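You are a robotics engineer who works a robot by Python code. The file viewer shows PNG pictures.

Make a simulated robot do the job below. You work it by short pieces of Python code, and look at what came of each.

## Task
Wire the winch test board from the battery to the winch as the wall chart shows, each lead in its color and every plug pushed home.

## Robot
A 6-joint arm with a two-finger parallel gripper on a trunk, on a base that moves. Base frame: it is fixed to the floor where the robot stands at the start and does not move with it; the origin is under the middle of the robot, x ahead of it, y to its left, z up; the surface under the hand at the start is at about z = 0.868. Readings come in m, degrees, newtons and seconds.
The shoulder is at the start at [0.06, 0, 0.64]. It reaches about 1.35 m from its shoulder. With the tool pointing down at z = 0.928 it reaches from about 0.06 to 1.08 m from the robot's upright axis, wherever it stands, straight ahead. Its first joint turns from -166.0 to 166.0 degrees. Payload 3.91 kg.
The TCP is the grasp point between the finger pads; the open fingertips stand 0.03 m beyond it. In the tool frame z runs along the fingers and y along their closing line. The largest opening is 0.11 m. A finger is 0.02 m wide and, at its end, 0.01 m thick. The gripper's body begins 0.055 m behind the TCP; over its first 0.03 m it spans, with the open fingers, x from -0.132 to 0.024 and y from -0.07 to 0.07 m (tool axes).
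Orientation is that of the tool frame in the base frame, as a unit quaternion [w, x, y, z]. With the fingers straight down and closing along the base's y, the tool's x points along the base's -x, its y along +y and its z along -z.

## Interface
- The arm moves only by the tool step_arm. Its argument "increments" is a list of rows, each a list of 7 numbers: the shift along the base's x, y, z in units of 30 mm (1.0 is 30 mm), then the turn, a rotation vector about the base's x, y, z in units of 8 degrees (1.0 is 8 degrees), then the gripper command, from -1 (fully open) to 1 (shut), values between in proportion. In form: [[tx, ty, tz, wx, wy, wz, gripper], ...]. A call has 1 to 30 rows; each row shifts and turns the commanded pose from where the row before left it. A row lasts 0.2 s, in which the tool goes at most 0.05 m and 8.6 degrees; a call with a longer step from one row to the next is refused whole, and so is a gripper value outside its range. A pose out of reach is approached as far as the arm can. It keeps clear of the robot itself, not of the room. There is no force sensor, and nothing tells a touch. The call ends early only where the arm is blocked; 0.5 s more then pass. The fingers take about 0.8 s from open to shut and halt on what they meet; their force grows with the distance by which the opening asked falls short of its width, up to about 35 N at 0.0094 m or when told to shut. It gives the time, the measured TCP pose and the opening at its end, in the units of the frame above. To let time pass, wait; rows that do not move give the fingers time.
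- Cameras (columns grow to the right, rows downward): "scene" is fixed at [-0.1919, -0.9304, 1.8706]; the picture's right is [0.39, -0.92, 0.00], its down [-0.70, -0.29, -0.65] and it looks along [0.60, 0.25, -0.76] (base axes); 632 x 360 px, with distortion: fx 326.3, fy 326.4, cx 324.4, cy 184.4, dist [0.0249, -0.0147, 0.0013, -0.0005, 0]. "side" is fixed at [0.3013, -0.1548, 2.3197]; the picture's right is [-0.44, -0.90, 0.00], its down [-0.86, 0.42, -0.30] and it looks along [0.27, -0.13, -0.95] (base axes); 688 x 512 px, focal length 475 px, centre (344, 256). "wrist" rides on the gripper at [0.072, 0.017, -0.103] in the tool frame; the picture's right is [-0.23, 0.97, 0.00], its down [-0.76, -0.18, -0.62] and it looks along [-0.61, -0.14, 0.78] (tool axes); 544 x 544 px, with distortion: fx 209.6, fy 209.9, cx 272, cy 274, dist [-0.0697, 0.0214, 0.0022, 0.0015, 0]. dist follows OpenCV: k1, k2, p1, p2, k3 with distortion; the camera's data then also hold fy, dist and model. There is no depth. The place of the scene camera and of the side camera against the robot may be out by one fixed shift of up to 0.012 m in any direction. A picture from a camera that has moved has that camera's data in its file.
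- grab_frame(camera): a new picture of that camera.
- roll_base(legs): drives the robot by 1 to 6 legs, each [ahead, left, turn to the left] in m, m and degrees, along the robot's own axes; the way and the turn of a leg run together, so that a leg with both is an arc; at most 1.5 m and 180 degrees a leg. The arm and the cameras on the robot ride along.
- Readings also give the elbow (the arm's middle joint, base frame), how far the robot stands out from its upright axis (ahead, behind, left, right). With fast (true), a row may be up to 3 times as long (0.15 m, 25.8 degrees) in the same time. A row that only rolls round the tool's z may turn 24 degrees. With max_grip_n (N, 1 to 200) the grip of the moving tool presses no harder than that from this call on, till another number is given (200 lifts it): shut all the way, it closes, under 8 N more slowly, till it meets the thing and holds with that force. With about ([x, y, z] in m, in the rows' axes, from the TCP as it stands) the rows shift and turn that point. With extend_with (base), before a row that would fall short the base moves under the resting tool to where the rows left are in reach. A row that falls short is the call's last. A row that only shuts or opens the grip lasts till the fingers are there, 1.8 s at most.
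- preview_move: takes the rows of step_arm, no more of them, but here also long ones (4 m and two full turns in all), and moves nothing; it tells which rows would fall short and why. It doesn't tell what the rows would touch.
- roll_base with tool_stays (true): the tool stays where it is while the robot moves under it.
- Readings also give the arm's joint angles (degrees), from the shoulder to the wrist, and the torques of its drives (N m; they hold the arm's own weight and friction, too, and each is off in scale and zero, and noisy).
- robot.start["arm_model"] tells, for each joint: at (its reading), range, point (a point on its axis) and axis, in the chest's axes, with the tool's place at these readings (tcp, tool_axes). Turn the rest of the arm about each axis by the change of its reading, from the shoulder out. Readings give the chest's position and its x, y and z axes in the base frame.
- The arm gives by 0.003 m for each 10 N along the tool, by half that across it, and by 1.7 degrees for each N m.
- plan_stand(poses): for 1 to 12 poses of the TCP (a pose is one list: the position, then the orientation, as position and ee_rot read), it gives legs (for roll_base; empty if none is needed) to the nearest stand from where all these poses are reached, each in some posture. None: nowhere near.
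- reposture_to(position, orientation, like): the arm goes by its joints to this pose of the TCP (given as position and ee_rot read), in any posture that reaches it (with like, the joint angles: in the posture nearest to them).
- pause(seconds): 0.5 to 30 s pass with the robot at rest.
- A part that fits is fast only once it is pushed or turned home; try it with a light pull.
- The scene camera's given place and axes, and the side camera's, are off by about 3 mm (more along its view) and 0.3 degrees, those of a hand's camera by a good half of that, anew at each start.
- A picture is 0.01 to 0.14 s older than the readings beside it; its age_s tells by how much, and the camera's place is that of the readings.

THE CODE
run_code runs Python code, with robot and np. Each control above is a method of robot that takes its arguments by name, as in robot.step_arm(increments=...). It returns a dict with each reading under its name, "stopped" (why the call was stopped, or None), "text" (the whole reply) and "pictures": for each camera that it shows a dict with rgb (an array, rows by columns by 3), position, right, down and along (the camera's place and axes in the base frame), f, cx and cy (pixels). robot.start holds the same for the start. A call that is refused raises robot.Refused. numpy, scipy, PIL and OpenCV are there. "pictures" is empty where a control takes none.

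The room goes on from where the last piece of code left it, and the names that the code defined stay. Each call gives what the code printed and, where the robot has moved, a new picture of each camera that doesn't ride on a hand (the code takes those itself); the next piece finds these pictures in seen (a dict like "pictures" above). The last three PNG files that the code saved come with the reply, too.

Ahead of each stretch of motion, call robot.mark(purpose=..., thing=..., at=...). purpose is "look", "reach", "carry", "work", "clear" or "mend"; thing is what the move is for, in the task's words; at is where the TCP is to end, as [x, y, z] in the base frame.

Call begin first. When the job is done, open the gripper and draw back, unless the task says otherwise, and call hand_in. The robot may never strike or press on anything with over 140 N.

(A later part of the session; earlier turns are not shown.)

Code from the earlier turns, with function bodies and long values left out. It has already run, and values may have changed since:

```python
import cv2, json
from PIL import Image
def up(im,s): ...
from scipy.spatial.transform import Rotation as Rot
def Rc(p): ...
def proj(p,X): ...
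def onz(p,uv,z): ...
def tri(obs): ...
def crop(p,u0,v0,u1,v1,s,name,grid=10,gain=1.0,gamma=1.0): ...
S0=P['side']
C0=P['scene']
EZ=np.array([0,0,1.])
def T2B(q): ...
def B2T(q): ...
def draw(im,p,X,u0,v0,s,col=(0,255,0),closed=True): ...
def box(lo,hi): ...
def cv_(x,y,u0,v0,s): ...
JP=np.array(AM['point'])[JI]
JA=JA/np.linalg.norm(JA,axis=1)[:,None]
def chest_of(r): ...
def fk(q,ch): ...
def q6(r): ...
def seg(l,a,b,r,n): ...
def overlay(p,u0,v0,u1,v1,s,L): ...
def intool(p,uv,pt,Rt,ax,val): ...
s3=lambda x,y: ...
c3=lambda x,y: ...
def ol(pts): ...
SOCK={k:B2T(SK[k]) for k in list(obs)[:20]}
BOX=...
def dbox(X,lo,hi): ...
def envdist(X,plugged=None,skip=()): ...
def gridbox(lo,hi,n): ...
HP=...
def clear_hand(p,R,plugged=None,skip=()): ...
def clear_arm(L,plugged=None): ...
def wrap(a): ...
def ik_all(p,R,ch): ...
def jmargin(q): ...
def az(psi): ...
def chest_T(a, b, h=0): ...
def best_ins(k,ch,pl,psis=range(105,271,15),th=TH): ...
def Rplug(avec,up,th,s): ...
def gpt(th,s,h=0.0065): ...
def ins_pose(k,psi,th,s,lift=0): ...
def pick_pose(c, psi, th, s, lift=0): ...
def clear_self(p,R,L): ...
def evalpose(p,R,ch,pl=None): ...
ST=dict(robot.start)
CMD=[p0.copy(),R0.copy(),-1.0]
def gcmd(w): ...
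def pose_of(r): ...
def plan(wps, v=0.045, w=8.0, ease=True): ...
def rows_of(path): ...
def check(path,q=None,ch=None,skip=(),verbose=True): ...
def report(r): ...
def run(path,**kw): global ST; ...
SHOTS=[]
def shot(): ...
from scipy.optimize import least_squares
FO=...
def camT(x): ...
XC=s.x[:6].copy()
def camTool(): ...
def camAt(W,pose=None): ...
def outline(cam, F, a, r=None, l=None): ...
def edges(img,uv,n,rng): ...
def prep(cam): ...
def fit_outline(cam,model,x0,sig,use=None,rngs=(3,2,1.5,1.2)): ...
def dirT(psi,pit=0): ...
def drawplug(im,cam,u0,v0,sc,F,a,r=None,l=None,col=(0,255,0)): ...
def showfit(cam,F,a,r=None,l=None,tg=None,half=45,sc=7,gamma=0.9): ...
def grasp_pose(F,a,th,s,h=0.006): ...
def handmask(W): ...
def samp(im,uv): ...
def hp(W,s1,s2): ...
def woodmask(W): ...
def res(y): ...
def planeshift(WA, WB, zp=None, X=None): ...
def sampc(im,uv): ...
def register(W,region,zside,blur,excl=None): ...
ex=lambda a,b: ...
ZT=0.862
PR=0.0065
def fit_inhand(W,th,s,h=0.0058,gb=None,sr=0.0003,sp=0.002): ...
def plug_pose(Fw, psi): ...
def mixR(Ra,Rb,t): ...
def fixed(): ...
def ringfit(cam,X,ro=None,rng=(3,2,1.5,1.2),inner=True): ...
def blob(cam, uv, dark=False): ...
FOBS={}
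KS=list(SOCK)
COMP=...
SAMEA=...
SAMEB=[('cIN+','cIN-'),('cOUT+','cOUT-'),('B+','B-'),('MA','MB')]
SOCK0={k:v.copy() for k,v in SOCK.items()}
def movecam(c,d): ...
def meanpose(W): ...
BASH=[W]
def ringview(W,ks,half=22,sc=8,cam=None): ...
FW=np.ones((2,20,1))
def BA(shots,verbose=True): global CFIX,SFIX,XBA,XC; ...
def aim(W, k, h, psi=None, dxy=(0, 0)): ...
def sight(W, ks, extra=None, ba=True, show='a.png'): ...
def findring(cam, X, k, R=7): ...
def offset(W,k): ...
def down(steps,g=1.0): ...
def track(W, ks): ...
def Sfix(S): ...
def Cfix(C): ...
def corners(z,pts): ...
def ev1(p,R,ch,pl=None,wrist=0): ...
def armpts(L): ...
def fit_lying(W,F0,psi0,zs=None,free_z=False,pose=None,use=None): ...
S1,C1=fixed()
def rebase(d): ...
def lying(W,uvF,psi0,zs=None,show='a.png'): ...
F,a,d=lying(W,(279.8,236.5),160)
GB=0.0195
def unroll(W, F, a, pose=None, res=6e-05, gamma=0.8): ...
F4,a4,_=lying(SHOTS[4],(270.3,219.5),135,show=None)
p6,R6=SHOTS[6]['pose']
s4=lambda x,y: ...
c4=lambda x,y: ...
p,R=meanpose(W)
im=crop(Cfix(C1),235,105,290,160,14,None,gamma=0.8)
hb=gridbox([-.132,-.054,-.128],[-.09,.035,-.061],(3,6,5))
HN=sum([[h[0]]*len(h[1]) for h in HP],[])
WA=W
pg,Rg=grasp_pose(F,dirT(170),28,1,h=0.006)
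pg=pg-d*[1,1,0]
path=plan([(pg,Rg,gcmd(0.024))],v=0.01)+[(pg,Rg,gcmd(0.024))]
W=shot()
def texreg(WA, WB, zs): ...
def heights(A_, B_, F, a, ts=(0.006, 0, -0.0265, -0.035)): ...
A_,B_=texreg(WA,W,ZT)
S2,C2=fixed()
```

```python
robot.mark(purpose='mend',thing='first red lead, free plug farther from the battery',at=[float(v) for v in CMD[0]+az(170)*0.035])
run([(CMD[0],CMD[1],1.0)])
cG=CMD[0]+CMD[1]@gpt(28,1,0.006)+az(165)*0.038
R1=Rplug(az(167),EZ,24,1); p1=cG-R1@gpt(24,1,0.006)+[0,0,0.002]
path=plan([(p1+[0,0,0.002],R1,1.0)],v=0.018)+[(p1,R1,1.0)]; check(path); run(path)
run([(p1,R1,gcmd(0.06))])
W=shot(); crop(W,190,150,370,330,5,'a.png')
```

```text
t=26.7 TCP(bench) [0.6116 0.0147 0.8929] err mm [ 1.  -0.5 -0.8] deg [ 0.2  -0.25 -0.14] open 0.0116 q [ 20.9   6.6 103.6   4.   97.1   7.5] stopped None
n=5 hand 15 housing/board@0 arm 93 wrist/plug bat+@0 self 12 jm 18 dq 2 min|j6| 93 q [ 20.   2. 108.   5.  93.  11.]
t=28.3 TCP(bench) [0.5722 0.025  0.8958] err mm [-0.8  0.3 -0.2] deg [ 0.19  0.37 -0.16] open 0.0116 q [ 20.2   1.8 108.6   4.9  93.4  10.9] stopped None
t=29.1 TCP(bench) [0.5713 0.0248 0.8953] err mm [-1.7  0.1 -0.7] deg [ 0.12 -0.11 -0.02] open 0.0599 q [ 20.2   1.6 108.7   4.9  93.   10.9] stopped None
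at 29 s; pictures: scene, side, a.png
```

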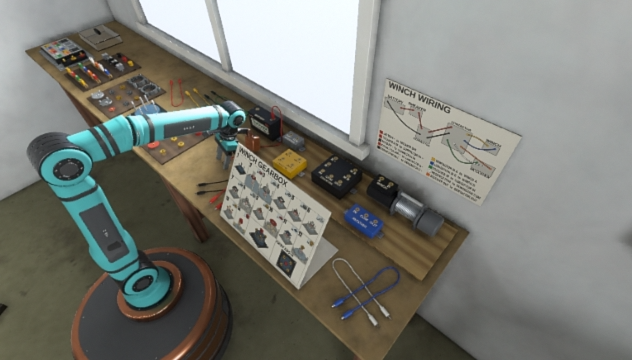

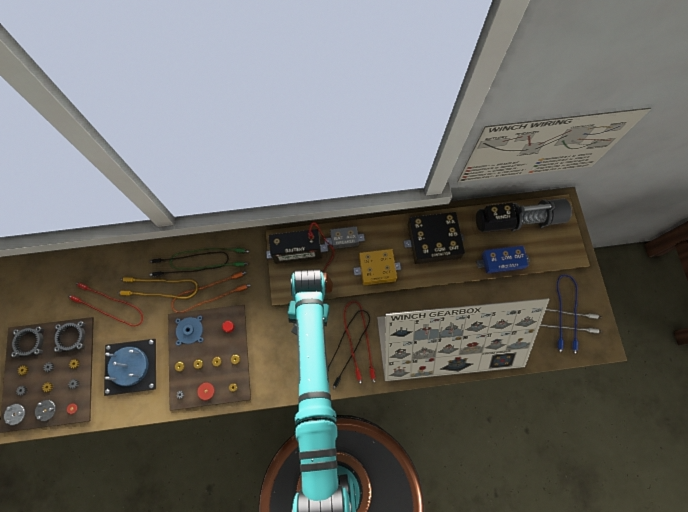

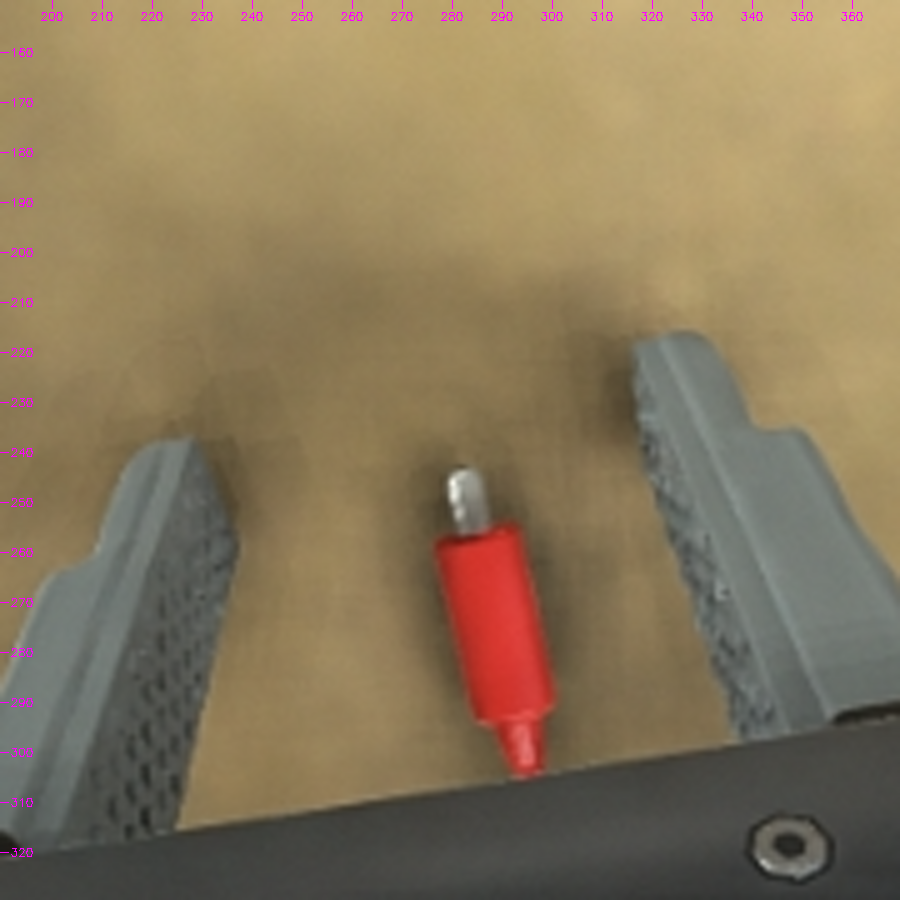

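```python
WA=W
F,a,d=lying(WA,(285.4,255.5),168,show=None)
W=shot(); F,a,d=lying(W,F,168)
S2,C2=fixed(); i1=crop(C2,200,75,320,195,6,None,gamma=0.8);i2=crop(S2,250,210,370,330,6,None,gamma=0.8)
Image.fromarray(np.hstack([i1,i2])).save('b.png')
for th in(28,26,24):
    pg,Rg=grasp_pose(F,a,th,1); print(th,B2T(pg),ev1(pg,Rg,chest_of(ST)))
```

```text
face [0.5748 0.0296 0.8685] psi 167.8 rms 0.37 | by size dz -0.7 | pose-cmd [-1.  -0.  -0.3]
face [0.5747 0.0294 0.8685] psi 168.5 rms 0.35 | by size dz -3.9 | pose-cmd [-1.  -0.  -0.3]
28 [0.603  0.0237 0.8937] hand=13 housing/board | q=[ 20   6 104   5  97  10] arm=91 wrist/battery self=12
26 [0.6025 0.0238 0.8938] hand=18 housing/board | q=[ 20   6 105   5  95  10] arm=98 wrist/battery self=13
24 [0.6022 0.0239 0.894 ] hand=21 housing/battery | q=[ 20   5 105   4  94  10] arm=106 wrist/battery self=15
at 29 s; pictures: a.png, b.png
```

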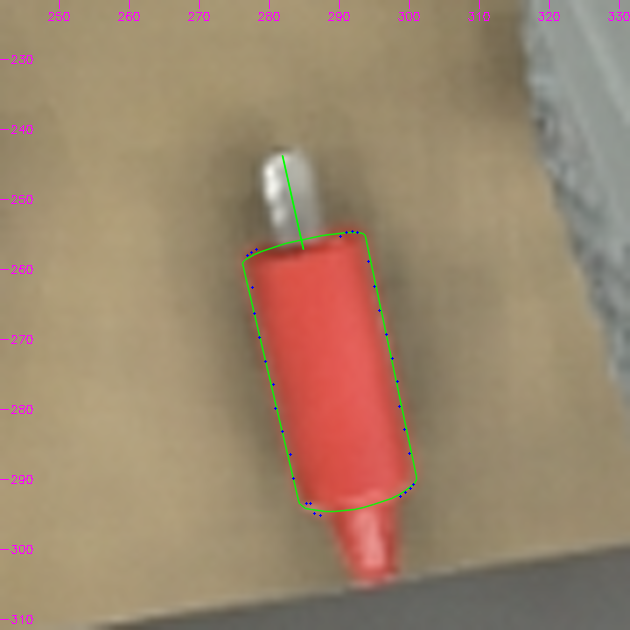

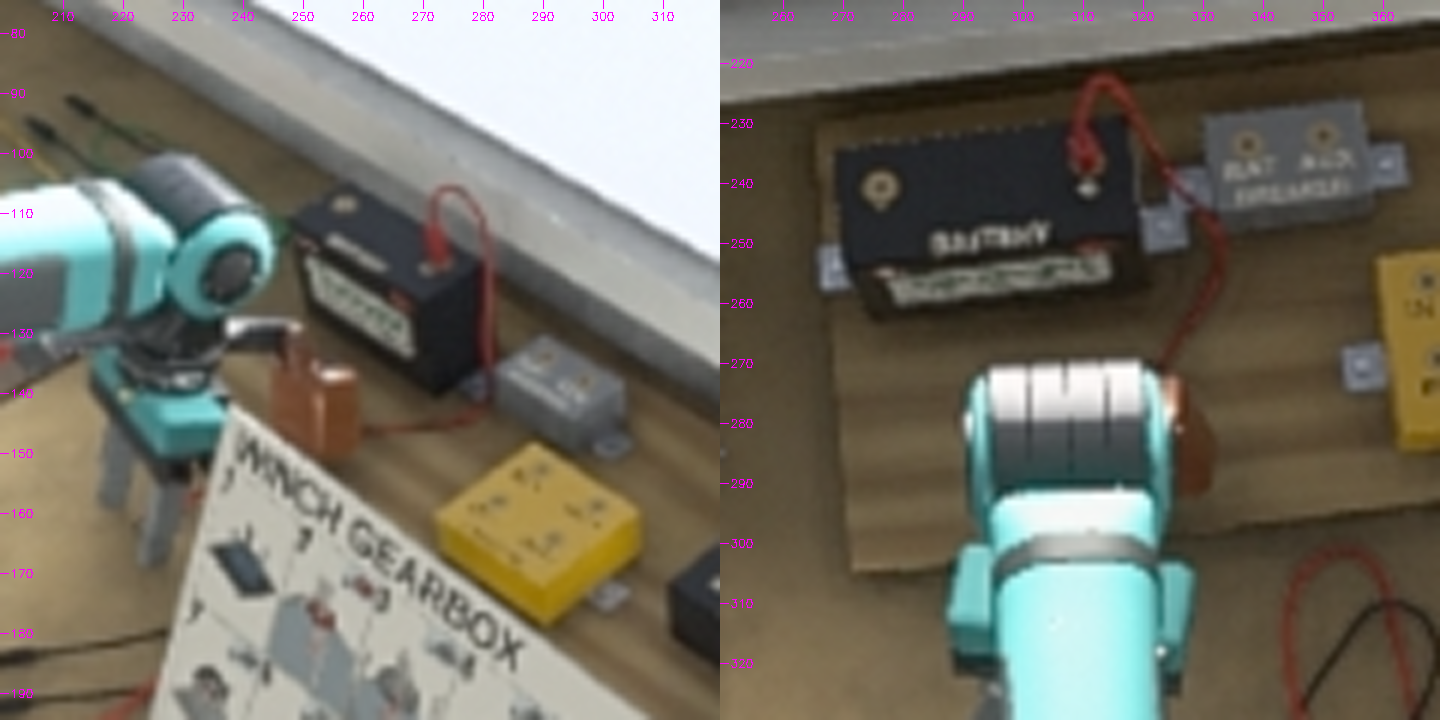

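```python
WA=W
pg,Rg=grasp_pose(F,a,26,1,h=0.006); pg=pg-d*[1,1,0]
robot.mark(purpose='reach',thing='first red lead, free plug',at=[float(v) for v in pg])
path=plan([(pg+[0,0,0.001],Rg,gcmd(0.034))],v=0.016)+[(pg,Rg,gcmd(0.034))]; check(path); run(path); print(ST['joint torques'])
W=shot(); F2,a2,d2=lying(W,F,168)
```

```text
n=3 hand 18 housing/battery@1 arm 98 wrist/battery@2 self 13 jm 20 dq 2 min|j6| 94 q [ 20.   6. 104.   4.  95.  10.]
t=30.3 TCP(bench) [0.6025 0.0241 0.8943] err mm [-1.1  0.3  0.5] deg [-0.04  0.11 -0.32] open 0.0343 q [ 20.    5.3 104.9   4.5  95.2   9.8] stopped None
[1.39, -37.26, -0.27, -13.76, -0.01, 0.3, -0.09]
face [0.5727 0.0294 0.8685] psi 168.6 rms 0.41 | by size dz 4.8 | pose-cmd [-1.  -0.   0.6]
at 30 s; pictures: scene, side, a.png
```

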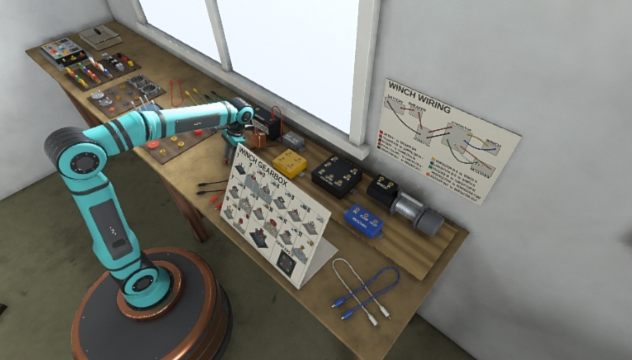

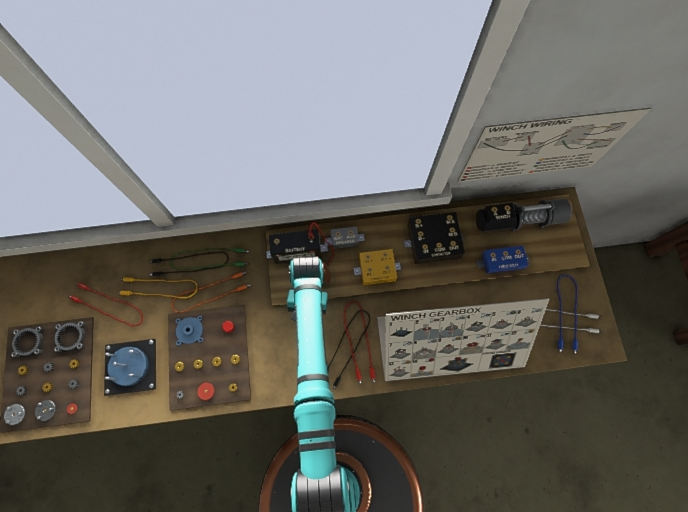

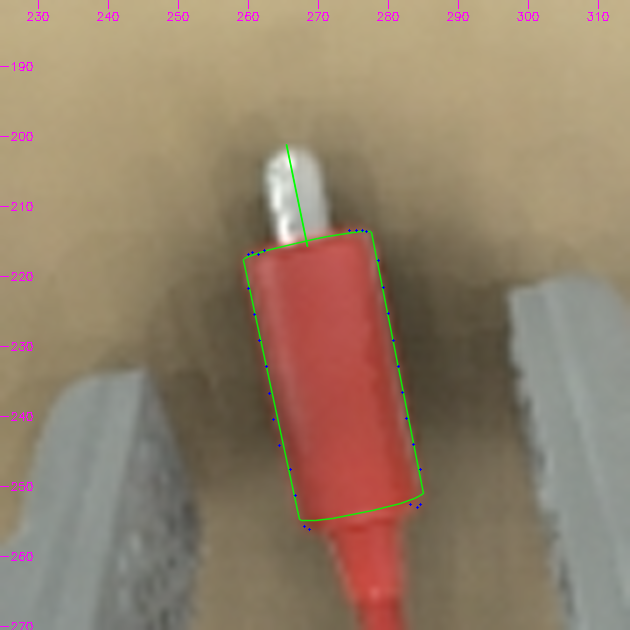

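```python
def texreg(WA,WB,zs,keep=None,show=False):
    A_=camAt(WA,meanpose(WA));B0=camAt(WB,meanpose(WB))
    def wm(W):
        im=cv2.GaussianBlur(W['rgb'],(0,0),1).astype(float); ok=(im[...,1]>0.7*im[...,0])&(im[...,2]<0.78*im[...,0])&(im[...,0]>50)
        return cv2.erode((ok&(handmask(W)>0)).astype(np.uint8),np.ones((21,21),np.uint8)).astype(float)
    vv,uu=np.nonzero(wm(WA)); X=onz(A_,np.c_[uu,vv][::3].astype(float),zs); Xt=B2T(X)
    ok=(np.linalg.norm(X-A_['position'],axis=1)<0.3)&(samp(wm(WB),proj(B0,X))>0.99)&(np.linalg.norm(X-WA['tcp'],axis=1)>0.07)&(np.linalg.norm(X-WB['tcp'],axis=1)>0.07)
    ok&=keep(Xt) if keep else (Xt[:,0]>0.37)&(Xt[:,0]<0.645)&(Xt[:,1]<0.2)
    uvb=proj(B0,X); ok&=(uvb.min(1)>12)&(uvb.max(1)<532); X=X[ok]; y=np.r_[np.zeros(6),1]
    for s1,s2 in((3,8),(1.3,4)):
        ha,hb_=hp(WA,s1,s2),hp(WB,s1,s2); va=samp(ha,proj(A_,X)); sd=va.std()
        f=lambda y:np.r_[(va-samp(hb_,proj(movecam(B0,y),X)))/sd,y[:3]/0.0005,y[3:6]/0.0007]
        s_=least_squares(f,y[:6],x_scale=1e-3,loss='soft_l1',f_scale=1.0,diff_step=None); y=s_.x
    print('texreg',np.round(B2T(y[:3])*1e3,1),np.round(np.degrees(y[3:6]),2),len(X),'corr %.2f'%np.corrcoef(va/sd,va/sd-s_.fun[:-6])[0,1]); return A_,movecam(B0,y)
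A_,B_=texreg(WA,W,ZT); heights(A_,B_,F,a,ts=(0.009,0,-0.0265,-0.031))
A1,B1=texreg(SHOTS[1],SHOTS[4],ZT)
Image.fromarray(np.vstack([unroll(SHOTS[4],F4,a4),unroll(WA,F,a),unroll(dict(B_,rgb=W['rgb']) if False else {k:v for k,v in B_.items() if k!='cmd'},F,a)])).save('a.png')
```

```text
texreg [ 1.1 -0.  -0.4] [0.05 0.02 0.06] 22033 corr 0.85
[(0.009, np.float64(0.4), np.float64(0.94)), (0, np.float64(2.2), np.float64(0.82)), (-0.0265, np.float64(-8.6), np.float64(0.41)), (-0.031, np.float64(4.4), np.float64(0.39))]
texreg [-0.4  0.1 -0. ] [0.   0.01 0.01] 4359 corr 0.89
at 30 s; pictures: a.png
```

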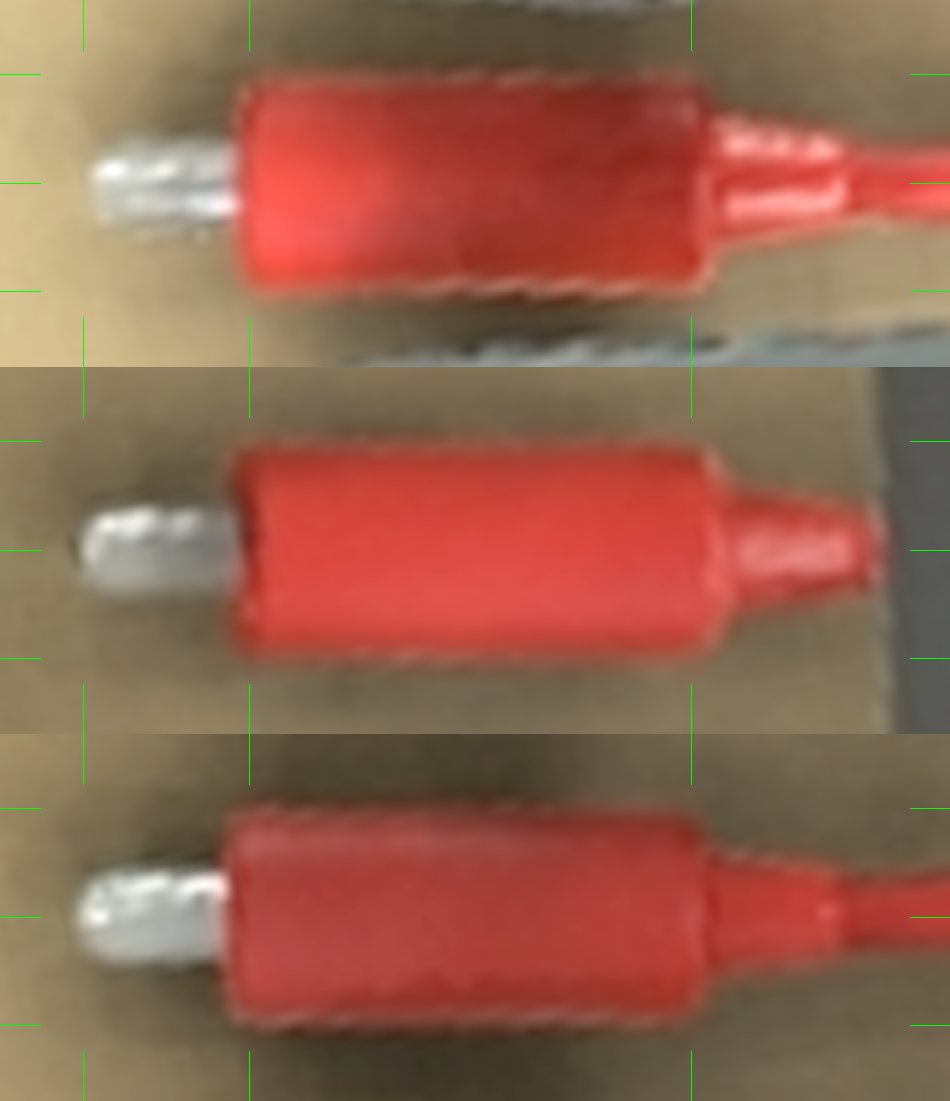

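```python
PLn=0.0275; PINL=0.0095
run([(CMD[0],CMD[1],1.0)])
W=shot(); (Ft,at),x,tg,rms,ct=fit_inhand(W,26,1,h=0.0062,gb=0.021); print(Ft,at,x,rms); HELD=dict(F=Ft,a=at,th=26,s=1,h=0.0062)
Image.fromarray(showfit(ct,Ft,at,tg=tg,sc=6)).save('c.png')
for psi in(180,185,190,195): print(psi,ev1(*plug_pose(T2B(SOCK['bBAT']),psi),chest_of(ST)))
ph,Rh=plug_pose(T2B(SOCK['bBAT'])+[0,0,0.04],187)
pa,Ra=CMD[0],CMD[1]
path=plan([(pa+T2B([0.005,0,0.05]),mixR(Ra,Rh,0.1),1.0),(T2B([0.68,-0.02,1.03]),mixR(Ra,Rh,0.55),1.0),(ph+T2B([-0.03,0.0,0.04]),mixR(Ra,Rh,0.95),1.0),(ph,Rh,1.0)],v=0.035,w=7)
c=check(path)
```

```text
t=31.1 TCP(bench) [0.6027 0.0241 0.894 ] err mm [-0.8  0.3  0.2] deg [-0.13  0.1  -0.18] open 0.011 q [ 20.    5.4 104.9   4.5  95.3   9.8] stopped None
[0.0162 0.0002 0.0365] [0.8988 0.0005 0.4385] [0.0216 0.0002 0.0005 0.0005 0.0001] 0.2937438341085659
180 hand=13 body/battery | q=[ 30   4 112  88  10 -93] arm=54 fore/card self=53
185 hand=19 body/battery | q=[ 32   4 112  86  16 -94] arm=40 fore/card self=52
190 hand=25 body/battery | q=[ 33   5 111  84  22 -95] arm=26 fore/card self=51
195 hand=15 cam/connector | q=[ 35   6 110  83  28 -96] arm=12 fore/card self=50
n=16 hand 23 housing/battery@0 arm 28 fore/card@13 self 14 jm 20 dq 16 min|j6| 19 q [ 32.   3. 109.  73.  19. -81.]
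at 31 s; pictures: scene, side, c.png
```

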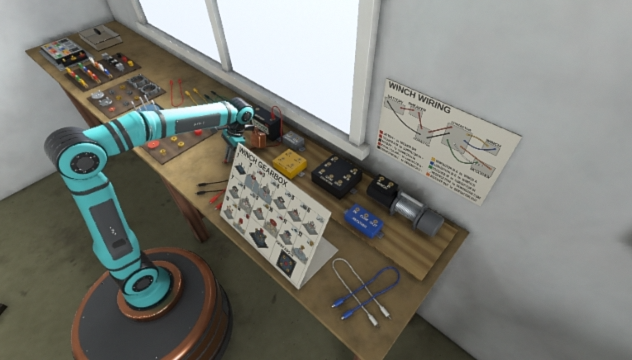

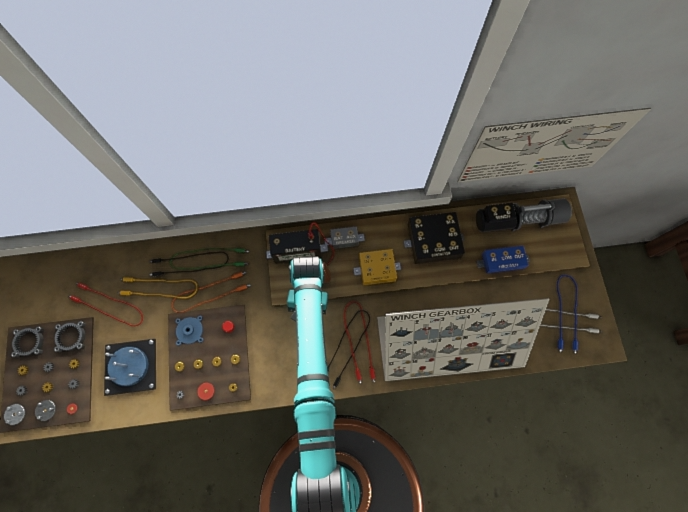

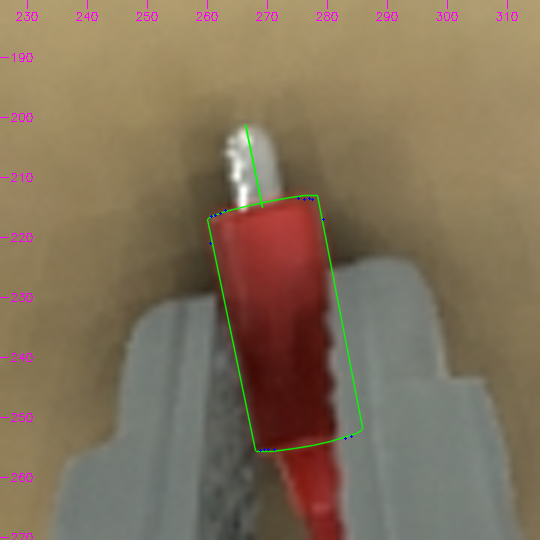

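```python
robot.mark(purpose='carry',thing='first red lead, plug to breaker BAT',at=[float(v) for v in ph-[0,0,0.04]])
run(path)
W=shot(); Image.fromarray(up(W['rgb'],2)).save('a.png')
def both(name,c=(215,75,335,195),s=(260,200,380,320),sc=6):
    S2,C2=fixed(); i1=crop(C2,*c,sc,None,gamma=0.7);i2=crop(S2,*s,sc,None,gamma=0.7); h=min(i1.shape[0],i2.shape[0])
    Image.fromarray(np.hstack([i1[:h],i2[:h]])).save(name); return S2,C2
both('b.png'); print(ST['joint torques'])
```

```text
t=35.1 TCP(bench) [ 0.8252 -0.0997  0.9779] err mm [-1.8  0.  -2.1] deg [ 0.04  0.4  -0.07] open 0.011 q [ 32.4   2.8 108.9  72.5  19.2 -80.8] stopped None
[1.27, -35.61, 0.05, -14.25, 0.33, -0.22, -0.04]
at 35 s; pictures: scene, side, a.png, b.png
```

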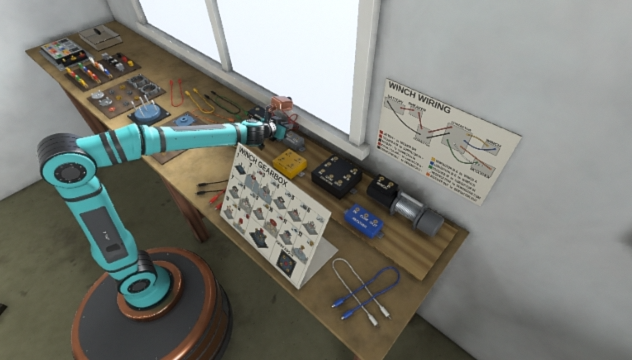

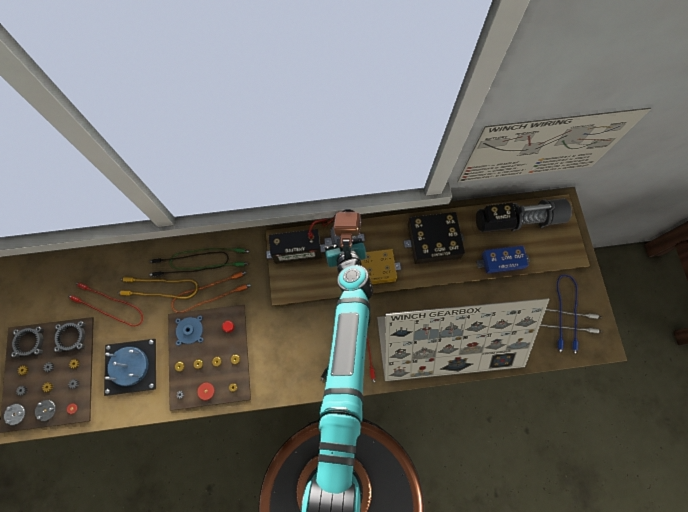

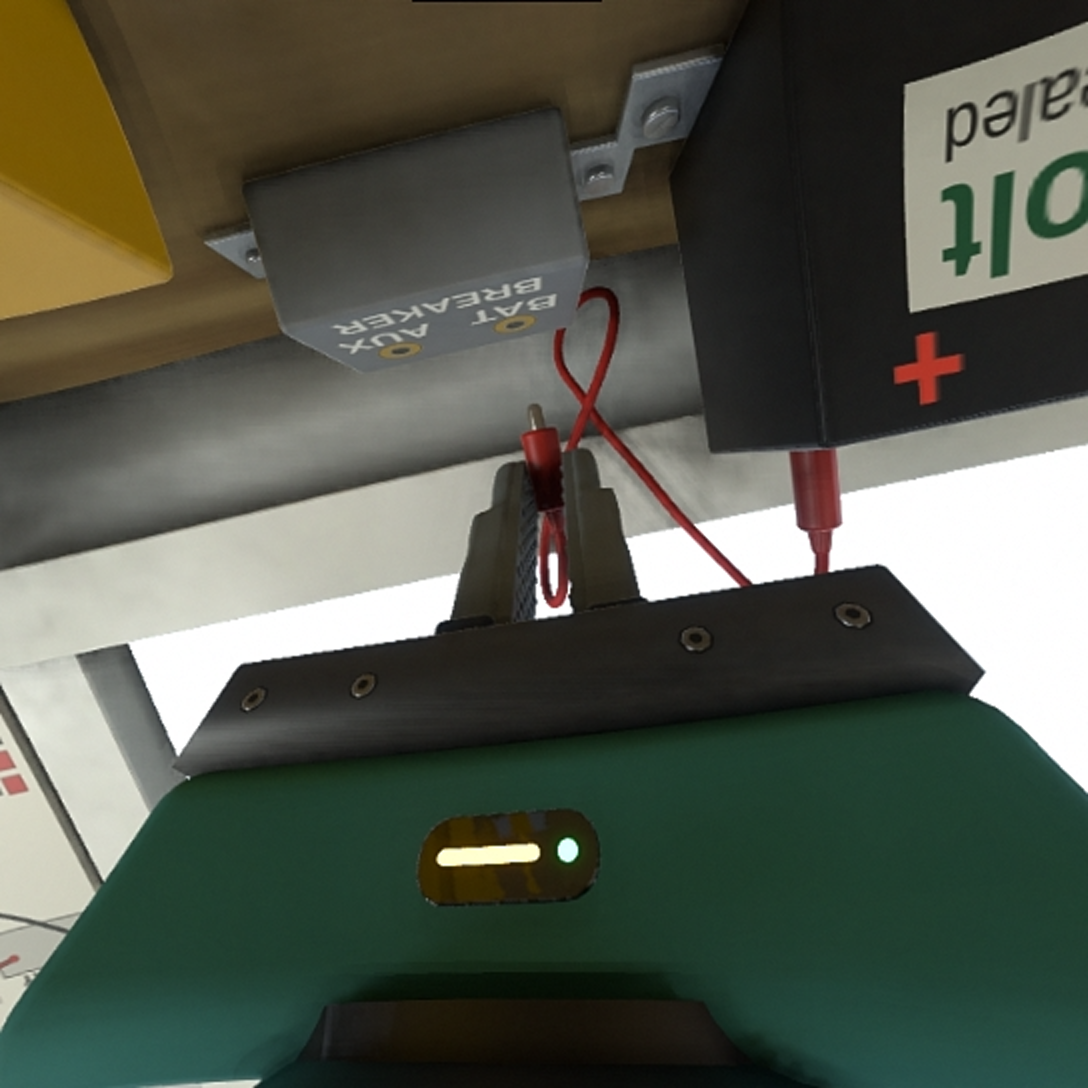

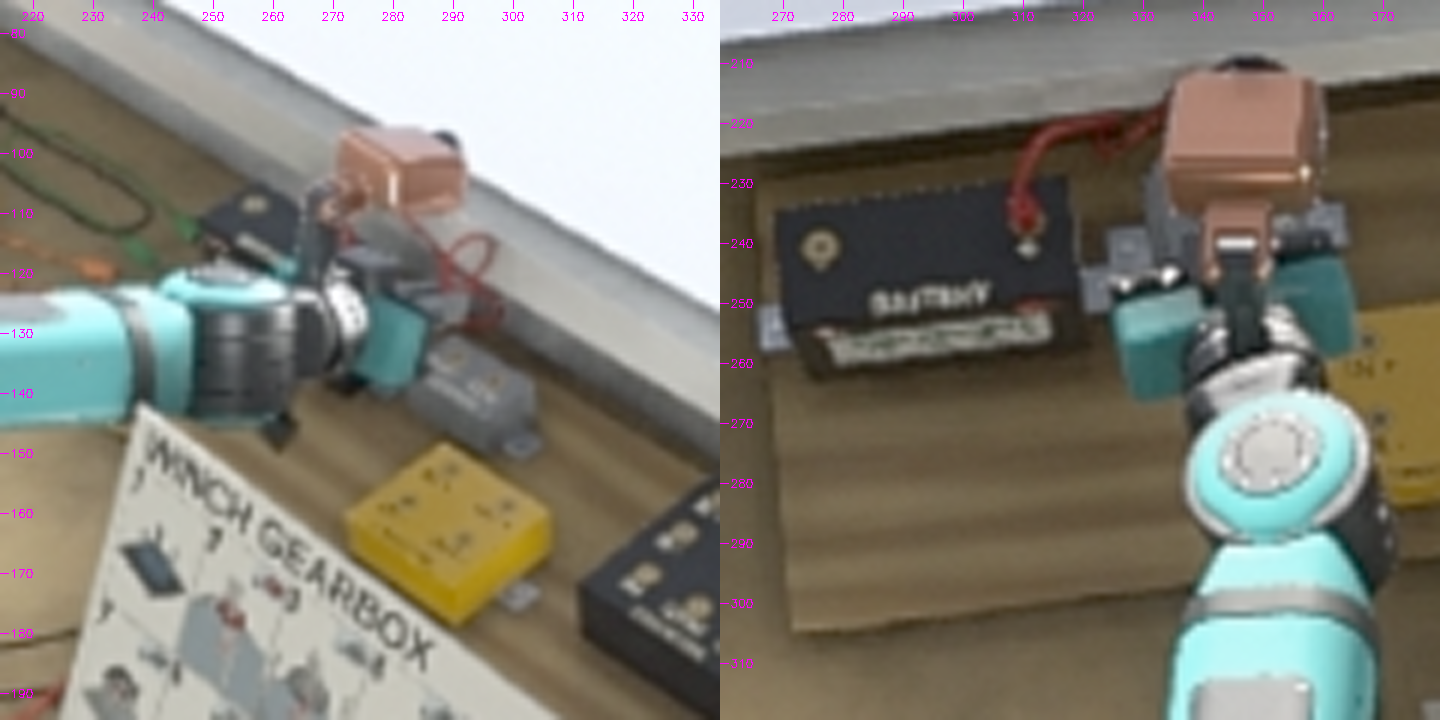

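```python
SPAN=[('bat-','bat+',1,0.104),('bBAT','bAUX',1,0.040),('cIN+','cOUT+',1,0.054),('cIN+','cIN-',0,0.042),('B+','B-',0,0.042),('B+','MA',1,0.100),('kIN','kOUT',1,0.088),('wA','wB',1,0.040),('rIN','rOUT',1,0.080),('B-','kIN',0,0.044)]
def BA(shots,verbose=True):
    global XC,SFIX,CFIX
    n=len(shots); mp=[meanpose(W) for W in shots]; iF=60;iC=72;iY=78;iW=81
    FO2=np.array([[FOBS[k][j] for k in KS] for j in range(2)]); S00=np.array([SOCK0[k] for k in KS]); ix={k:i for i,k in enumerate(KS)}
    ia=np.array([[ix[k],ix[l]] for k,l in SAMEA]);ib=np.array([[ix[k],ix[l]] for k,l in SAMEB]);iz=np.array([[i,i-1] for i,k in enumerate(KS) if i and COMP[k]==COMP[KS[i-1]]])
    FX=np.array([[sx*0.0097,sy*w/2,0.03] for sx,sy,w,uv in FO]);FS=np.array([[0,sy,0] for sx,sy,w,uv in FO]);FU=np.array([t[3] for t in FO])
    def pose(x,j): return mp[j][0]+x[iW+6*j:iW+6*j+3],Rot.from_rotvec(x[iW+6*j+3:iW+6*j+6]).as_matrix()@mp[j][1]
    OB=[([ix[k] for k in W['obs']],np.array(list(W['obs'].values()))) for W in shots]
    def fs(x,j,XS,ct):
        p,R=pose(x,j); ii,uv=OB[j]; sg=0.15+0.3*(np.linalg.norm(uv-[272,274],axis=1)/280)**4
        return np.r_[((proj(ct,(XS[ii]-p)@R)-uv)/sg[:,None]).ravel(),x[iW+6*j:iW+6*j+3]/0.0013,x[iW+6*j+3:iW+6*j+6]/np.radians(0.15)]
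    def f(x,parts=False):
        S=S00+x[:60].reshape(-1,3); XS=T2B(S); e=[]
        for j,c in enumerate((S0,C0)):
            d=x[iF+6*j:iF+6*j+6]; e.append((proj(movecam(c,d),XS)-0.5-FO2[j])/FW[j]); e+=[d[:3]/0.007,d[3:]/np.radians(0.3)]
        ct=camT(x[iC:iC+6]); e+=[x[iC:iC+3]/0.003,x[iC+3:iC+6]/np.radians(0.25)]
        e.append((proj(ct,FX+FS*x[iY+1])-FU)/0.35); e.append([x[iY+1]/0.003,x[iY+2]/0.003])
        c_,s__=np.cos(x[iY]),np.sin(x[iY])
        e+=[(S[ia[:,0]]-S[ia[:,1]])@[c_,s__,0]/1e-4,(S[ib[:,0]]-S[ib[:,1]])@[-s__,c_,0]/1e-4,(S[iz[:,0],2]-S[iz[:,1],2])/5e-5]
        e.append([((S[ix[a]]+S[ix[b]])/2-S[ix[c]])[1]/2e-4 for a,b,c in(('kIN','kOUT','kCOM'),('rIN','rOUT','rCOM'),('B+','MA','kCOM'))])
        e.append([((S[ix[a]]-S[ix[b]])[i]-d*(1+x[iY+2]))/1e-4 for a,b,i,d in SPAN])
        e=[np.concatenate([np.ravel(t) for t in e])]+[fs(x,j,XS,ct) for j in range(n)]
        return (e,XS,ct) if parts else np.concatenate(e)
    def jac(x):
        e,XS,ct=f(x,True); r=np.concatenate(e); o=np.cumsum([len(t) for t in e]); J=np.zeros((len(r),len(x)))
        for i in range(len(x)):
            y=x.copy();y[i]+=1e-6
            if i<iW: J[:,i]=(f(y)-r)/1e-6
            else: j=(i-iW)//6; J[o[j]:o[j+1],i]=(fs(y,j,XS,ct)-e[j+1])/1e-6
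        return J
    x=np.zeros(iW+6*n); x[iC:iC+6]=XC; x[:60]=(np.array([SOCK[k] for k in KS])-S00).ravel()
    for it in range(8):
        r=f(x); J=jac(x) if it<2 else J
        w=1/np.sqrt(np.maximum(1,np.abs(r)/2.0)) if it>1 else np.ones(len(r))
        x=x-np.linalg.lstsq(J*w[:,None],r*w,rcond=None)[0]
    r=f(x); S=S00+x[:60].reshape(-1,3); XC=x[iC:iC+6].copy()
    for k in KS: SOCK[k]=S[ix[k]]
    for j,W in enumerate(shots): W['pose']=pose(x,j)
    SFIX=movecam(dict(S0,cx=S0['cx']-0.5,cy=S0['cy']-0.5),x[iF:iF+6]);CFIX=movecam(dict(C0,cx=C0['cx']-0.5,cy=C0['cy']-0.5),x[iF+6:iF+12])
    Cx=np.linalg.inv(J.T@J)
    def rel(k,j=n-1):
        def g(y):
            c=camT(y[iC:iC+6]); p,R=pose(y,j); return B2T(pose(x,j)[1]@Rc(camT(XC))@Rc(c).T@((T2B(S00[ix[k]]+y[3*ix[k]:3*ix[k]+3])-p)@R-c['position']))
        Jg=np.zeros((3,len(x)))
        for i in [*range(3*ix[k],3*ix[k]+3),*range(iC,iC+6),*range(iW+6*j,iW+6*j+6)]: y=x.copy();y[i]+=1e-6;Jg[:,i]=(g(y)-g(x))/1e-6
        return np.round(np.sqrt(np.diag(Jg@Cx@Jg.T))*1e3,1)
    if verbose:
        print('rms %.2f'%np.sqrt(np.mean(r**2)),'mount',np.round(XC[:3]*1e3,1),np.round(np.degrees(XC[3:]),2),'scale %.4f'%x[iY+2])
        j=n-1;W=shots[j]; print('shot',W['id'],'d',np.round(B2T(x[iW+6*j:iW+6*j+3])*1e3,1),np.round(np.degrees(B2T(x[iW+6*j+3:iW+6*j+6])),2),{k:tuple(np.round(proj(camAt(W,W['pose']),T2B(SOCK[k]))-uv,1).tolist()) for k,uv in W['obs'].items()})
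    return rel
def refit(W,**kw):
    (Ft,at),x,tg,rms,ct=fit_inhand(W,HELD['th'],HELD['s'],h=HELD['h'],gb=(HELD['F']-gpt(HELD['th'],HELD['s'],HELD['h']))@HELD['a'],**kw)
    print('in hand: ahead %.1f side %.1f range %.1f pitch %.1f rms %.2f'%(x[0]*1e3,x[1]*1e3,x[3]*1e3,np.degrees(x[4]),rms)); return Ft,at,tg,ct
def solve(W,k,ks,extra=None):
    sight(W,ks,extra)
    if W not in BASH if False else all(w is not W for w in BASH): BASH.append(W)
    rel=BA(BASH); Ft,at,tg,ct=refit(W); HELD.update(F=Ft,a=at); d=offset(W,k); print('sigma',rel(k),'pose-cmd',np.round(B2T(W['pose'][0]-W['cmd'][0])*1e3,1))
    im=ringview(W,[q for q in ks if q in W['obs']][:4],half=20,sc=7); i2=showfit(ct,Ft,at,tg=tg,half=35,sc=4,gamma=0.6)
    Image.fromarray(np.hstack([im,i2])).save('c.png'); return d
solve(W,'bBAT',['bBAT','bAUX'])
```

```text
bBAT [-0.8  3.3] r 7.0 e 0.11 f 0.78; bAUX [-0.4  3.6] r 7.0 e 0.06 f 0.86; 
rms 0.67 mount [ 0.2 -1.7  0.9] [ 0.13  0.04 -0.21] scale 0.0017
shot 21 d [-0.2  0.5 -1.6] [ 0.09  0.01 -0.02] {'bBAT': (0.0, 0.1), 'bAUX': (-0.0, -0.1)}
in hand: ahead 21.6 side -0.2 range 1.5 pitch 0.0 rms 0.22
pin tip - socket (mm) [ 0.   0.5 26.8] toward hand -0.1 sideways -0.5 axis [-0.4  0.1]
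sigma [0.7 0.1 0.3] pose-cmd [-1.3  0.5 -2.9]
at 35 s; pictures: c.png
```

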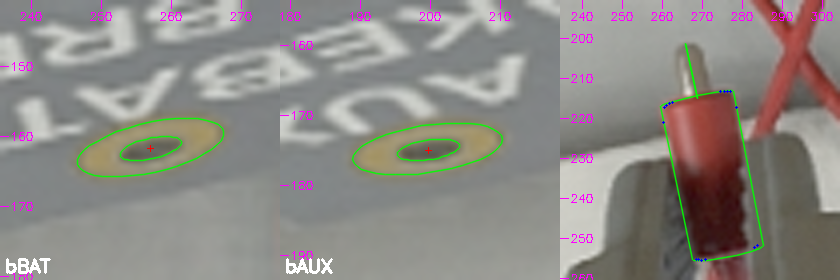

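```python
def fit_inhand(W,th,s,h=0.0058,gb=None,sr=1e-6,sp=1e-5):
    cam=dict(camTool(),rgb=W['rgb']); t=np.radians(th)
    a0=np.array([s*np.cos(t),0,np.sin(t)]); dn=np.array([-s*np.sin(t),0,np.cos(t)]); ey=np.array([0,1.,0]); c0=gpt(th,s,h)
    def model(x):
        a=a0+x[2]*ey+x[4]*dn; a=a/np.linalg.norm(a); return c0+a*x[0]+ey*x[1]+dn*x[3],a,PR,PLn+x[5]
    use=lambda P_,kd,uv:np.array([(k>0) or (i%9==0) for i,k in enumerate(kd)],float)
    x,tg,rms=fit_outline(cam,model,[gb or GB,0,0,0,0,0],[0.005,0.0005,1e-4,sr,sp,0.001],use=use)
    return model(x)[:2],x,tg,rms,cam
HELD['h']=0.0054; Ft,at,tg,ct=refit(W); HELD.update(F=Ft,a=at); offset(W,'bBAT')
pt,Rt=aim(W,'bBAT',PINL+0.003)
path=plan([(pt+[0,0,0.005],Rt,1.0)],v=0.015)+[(pt,Rt,1.0),(pt,Rt,1.0)]; check(path)
run(path); print(ST['joint torques'])
W=shot(); solve(W,'bBAT',['bBAT','bAUX']); crop(W,195,175,315,275,8,'b.png',gamma=0.7)
```

```text
in hand: ahead 22.1 side -0.2 range 0.0 pitch 0.0 rms 0.30
pin tip - socket (mm) [-0.6  0.4 26.9] toward hand 0.6 sideways -0.5 axis [-0.4  0.1]
n=4 hand 25 body/battery@2 arm 32 fore/card@0 self 52 jm 37 dq 4 min|j6| 19 q [ 32.   4. 110.  82.  19. -91.]
t=36.2 TCP(bench) [ 0.8262 -0.1011  0.9558] err mm [-1.2 -1.1 -0.1] deg [ 0.21  0.03 -0.19] open 0.011 q [ 32.4   3.5 110.6  81.3  18.7 -90.1] stopped None
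[0.08, -36.04, 0.06, -13.81, 0.5, -0.09, -0.03]
bBAT [-1.4  0.5] r 7.1 e 0.16 f 0.83; bAUX [-0.   0.9] r 6.8 e 0.17 f 0.83; 
rms 0.68 mount [ 0.4 -1.7  1. ] [ 0.09 -0.03 -0.16] scale 0.0018
shot 22 d [-1.9  0.5  0.1] [ 0.18  0.02 -0.04] {'bBAT': (0.1, 0.1), 'bAUX': (-0.1, -0.2)}
in hand: ahead 22.1 side -0.0 range 0.0 pitch 0.0 rms 0.14
pin tip - socket (mm) [-1.7  0.1  6.2] toward hand 1.7 sideways -0.3 axis [0.3 0.2]
sigma [0.7 0.1 0.2] pose-cmd [-2.5  0.1  0.1]
at 36 s; pictures: scene, side, c.png, b.png
```

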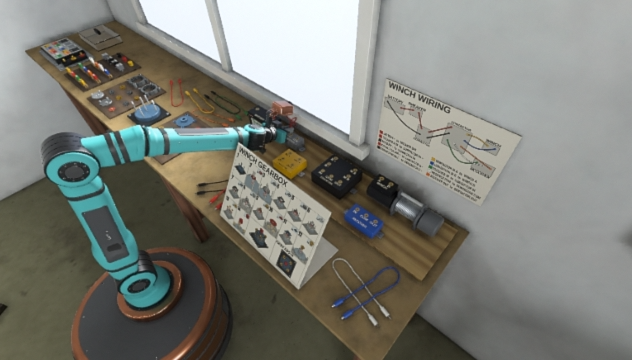

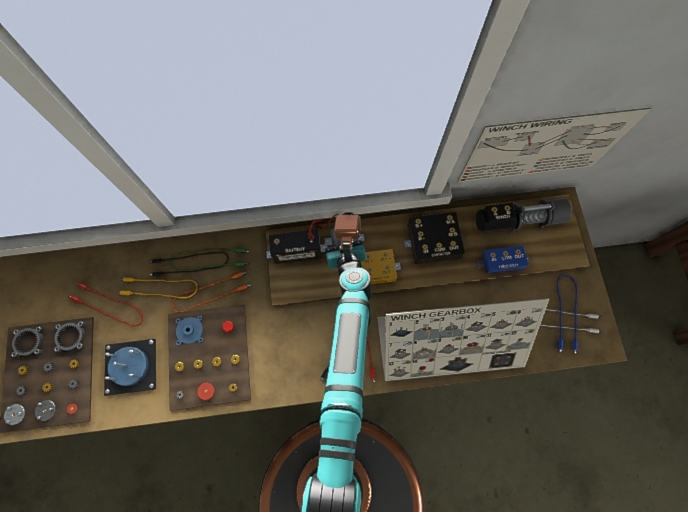

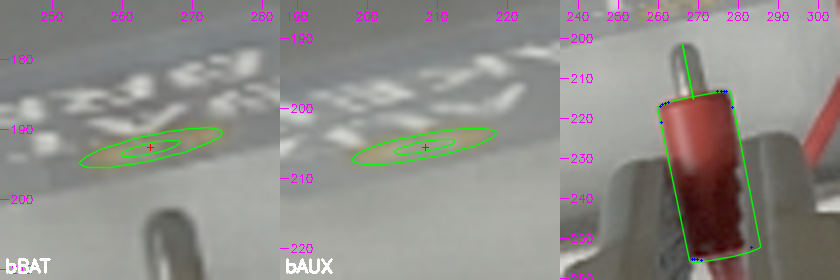

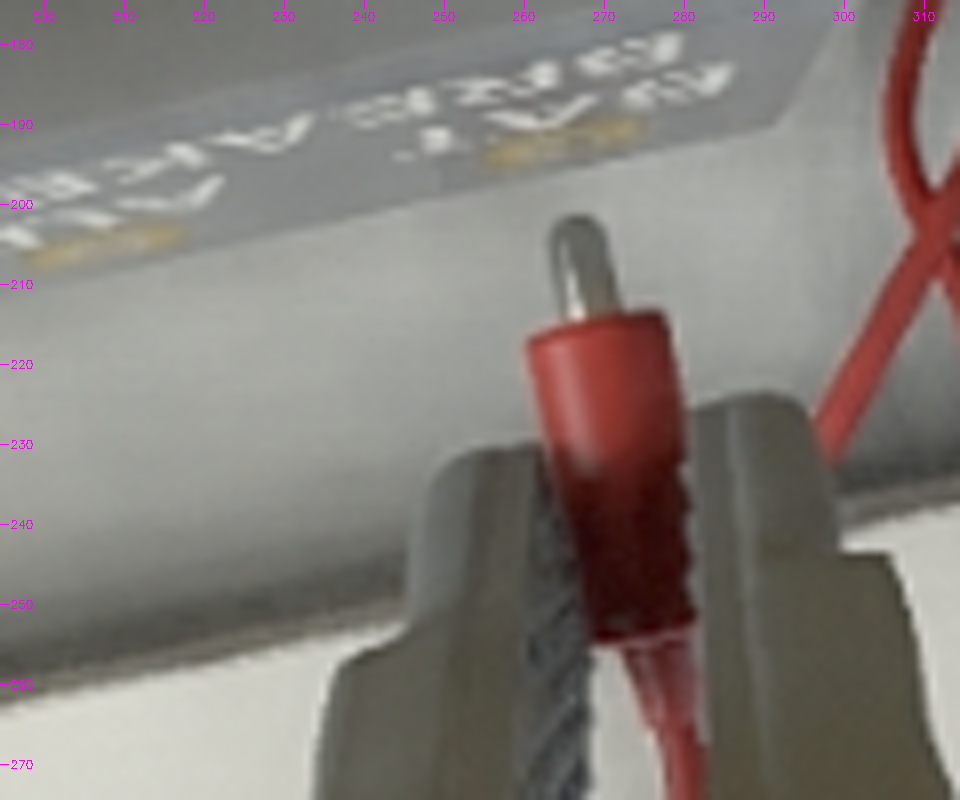

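```python
def force(r,ref):
    # upward force on the tool from the change of the shoulder and elbow torques
    x,R,L=fk(q6(r),chest_of(r)); out=[]
    for i,j in((1,1),(2,3)):
        a=L[i][0]@JA[i];o=L[i][0]@JP[i]+L[i][1]; out.append(-(r['joint torques'][j]-ref['joint torques'][j])/np.cross(a,x-o)[2])
    return np.round(out,1)
REF=dict(ST)
robot.mark(purpose='work',thing='press red plug home in breaker BAT',at=[float(v) for v in CMD[0]-[0,0,0.02]])
p=CMD[0]+T2B([0.0007,0.0002,0]); R=CMD[1]
run([(p-[0,0,0.003],R,1.),(p-[0,0,0.007],R,1.),(p-[0,0,0.0115],R,1.)]); print('force',force(ST,REF))
W=shot(); refit(W); crop(W,195,175,315,275,8,'b.png',gamma=0.7)
```

```text
t=37.3 TCP(bench) [ 0.8272 -0.0998  0.9467] err mm [-0.9  0.   2.3] deg [ 0.24 -0.12 -0.2 ] open 0.011 q [ 32.4   3.9 111.4  85.4  18.5 -94.2] stopped None
force [5.2 3.5]
in hand: ahead 21.9 side -0.1 range 0.0 pitch 0.0 rms 0.17
at 37 s; pictures: scene, side, b.png
```

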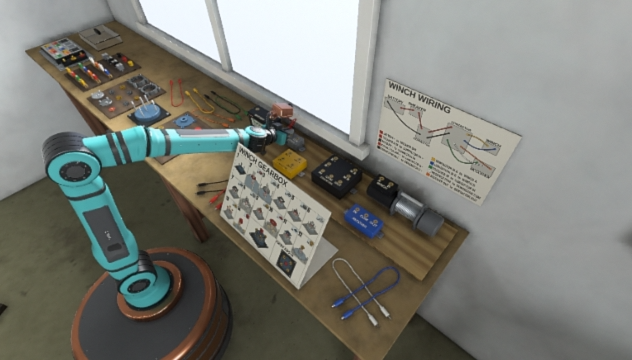

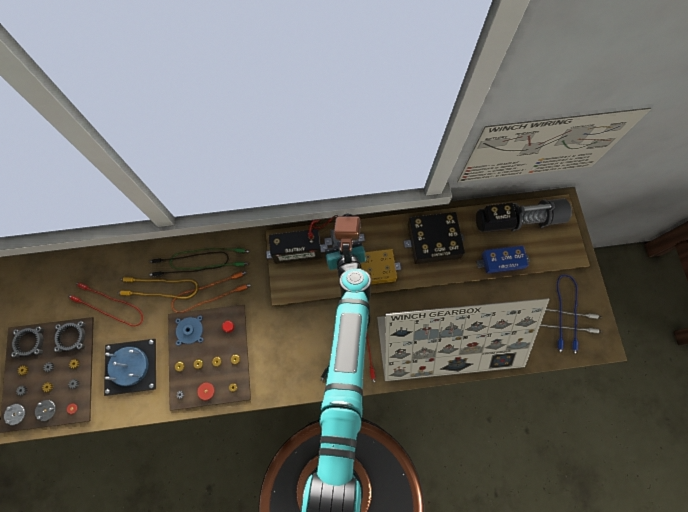

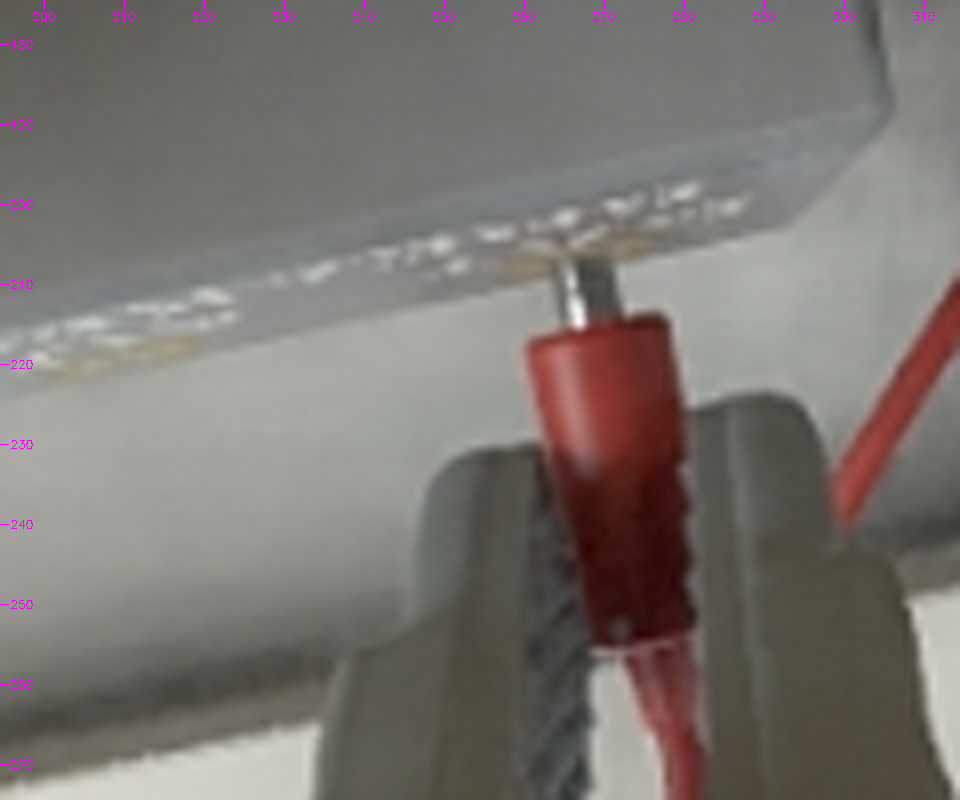

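```python
run(down([0.004,0.004,0.004,0])); print('force',force(ST,REF))
W=shot(); refit(W); crop(W,195,175,315,275,8,'b.png',gamma=0.7)
```

```text
t=38.6 TCP(bench) [ 0.8263 -0.1003  0.9387] err mm [-1.8 -0.4  6.3] deg [ 0.2  -0.81 -0.32] open 0.0112 q [ 32.4   4.2 112.2  90.8  18.5 -99.8] stopped None
force [18.7  9.4]
in hand: ahead 20.9 side -0.1 range 0.0 pitch 0.0 rms 0.26
at 39 s; pictures: scene, side, b.png
```

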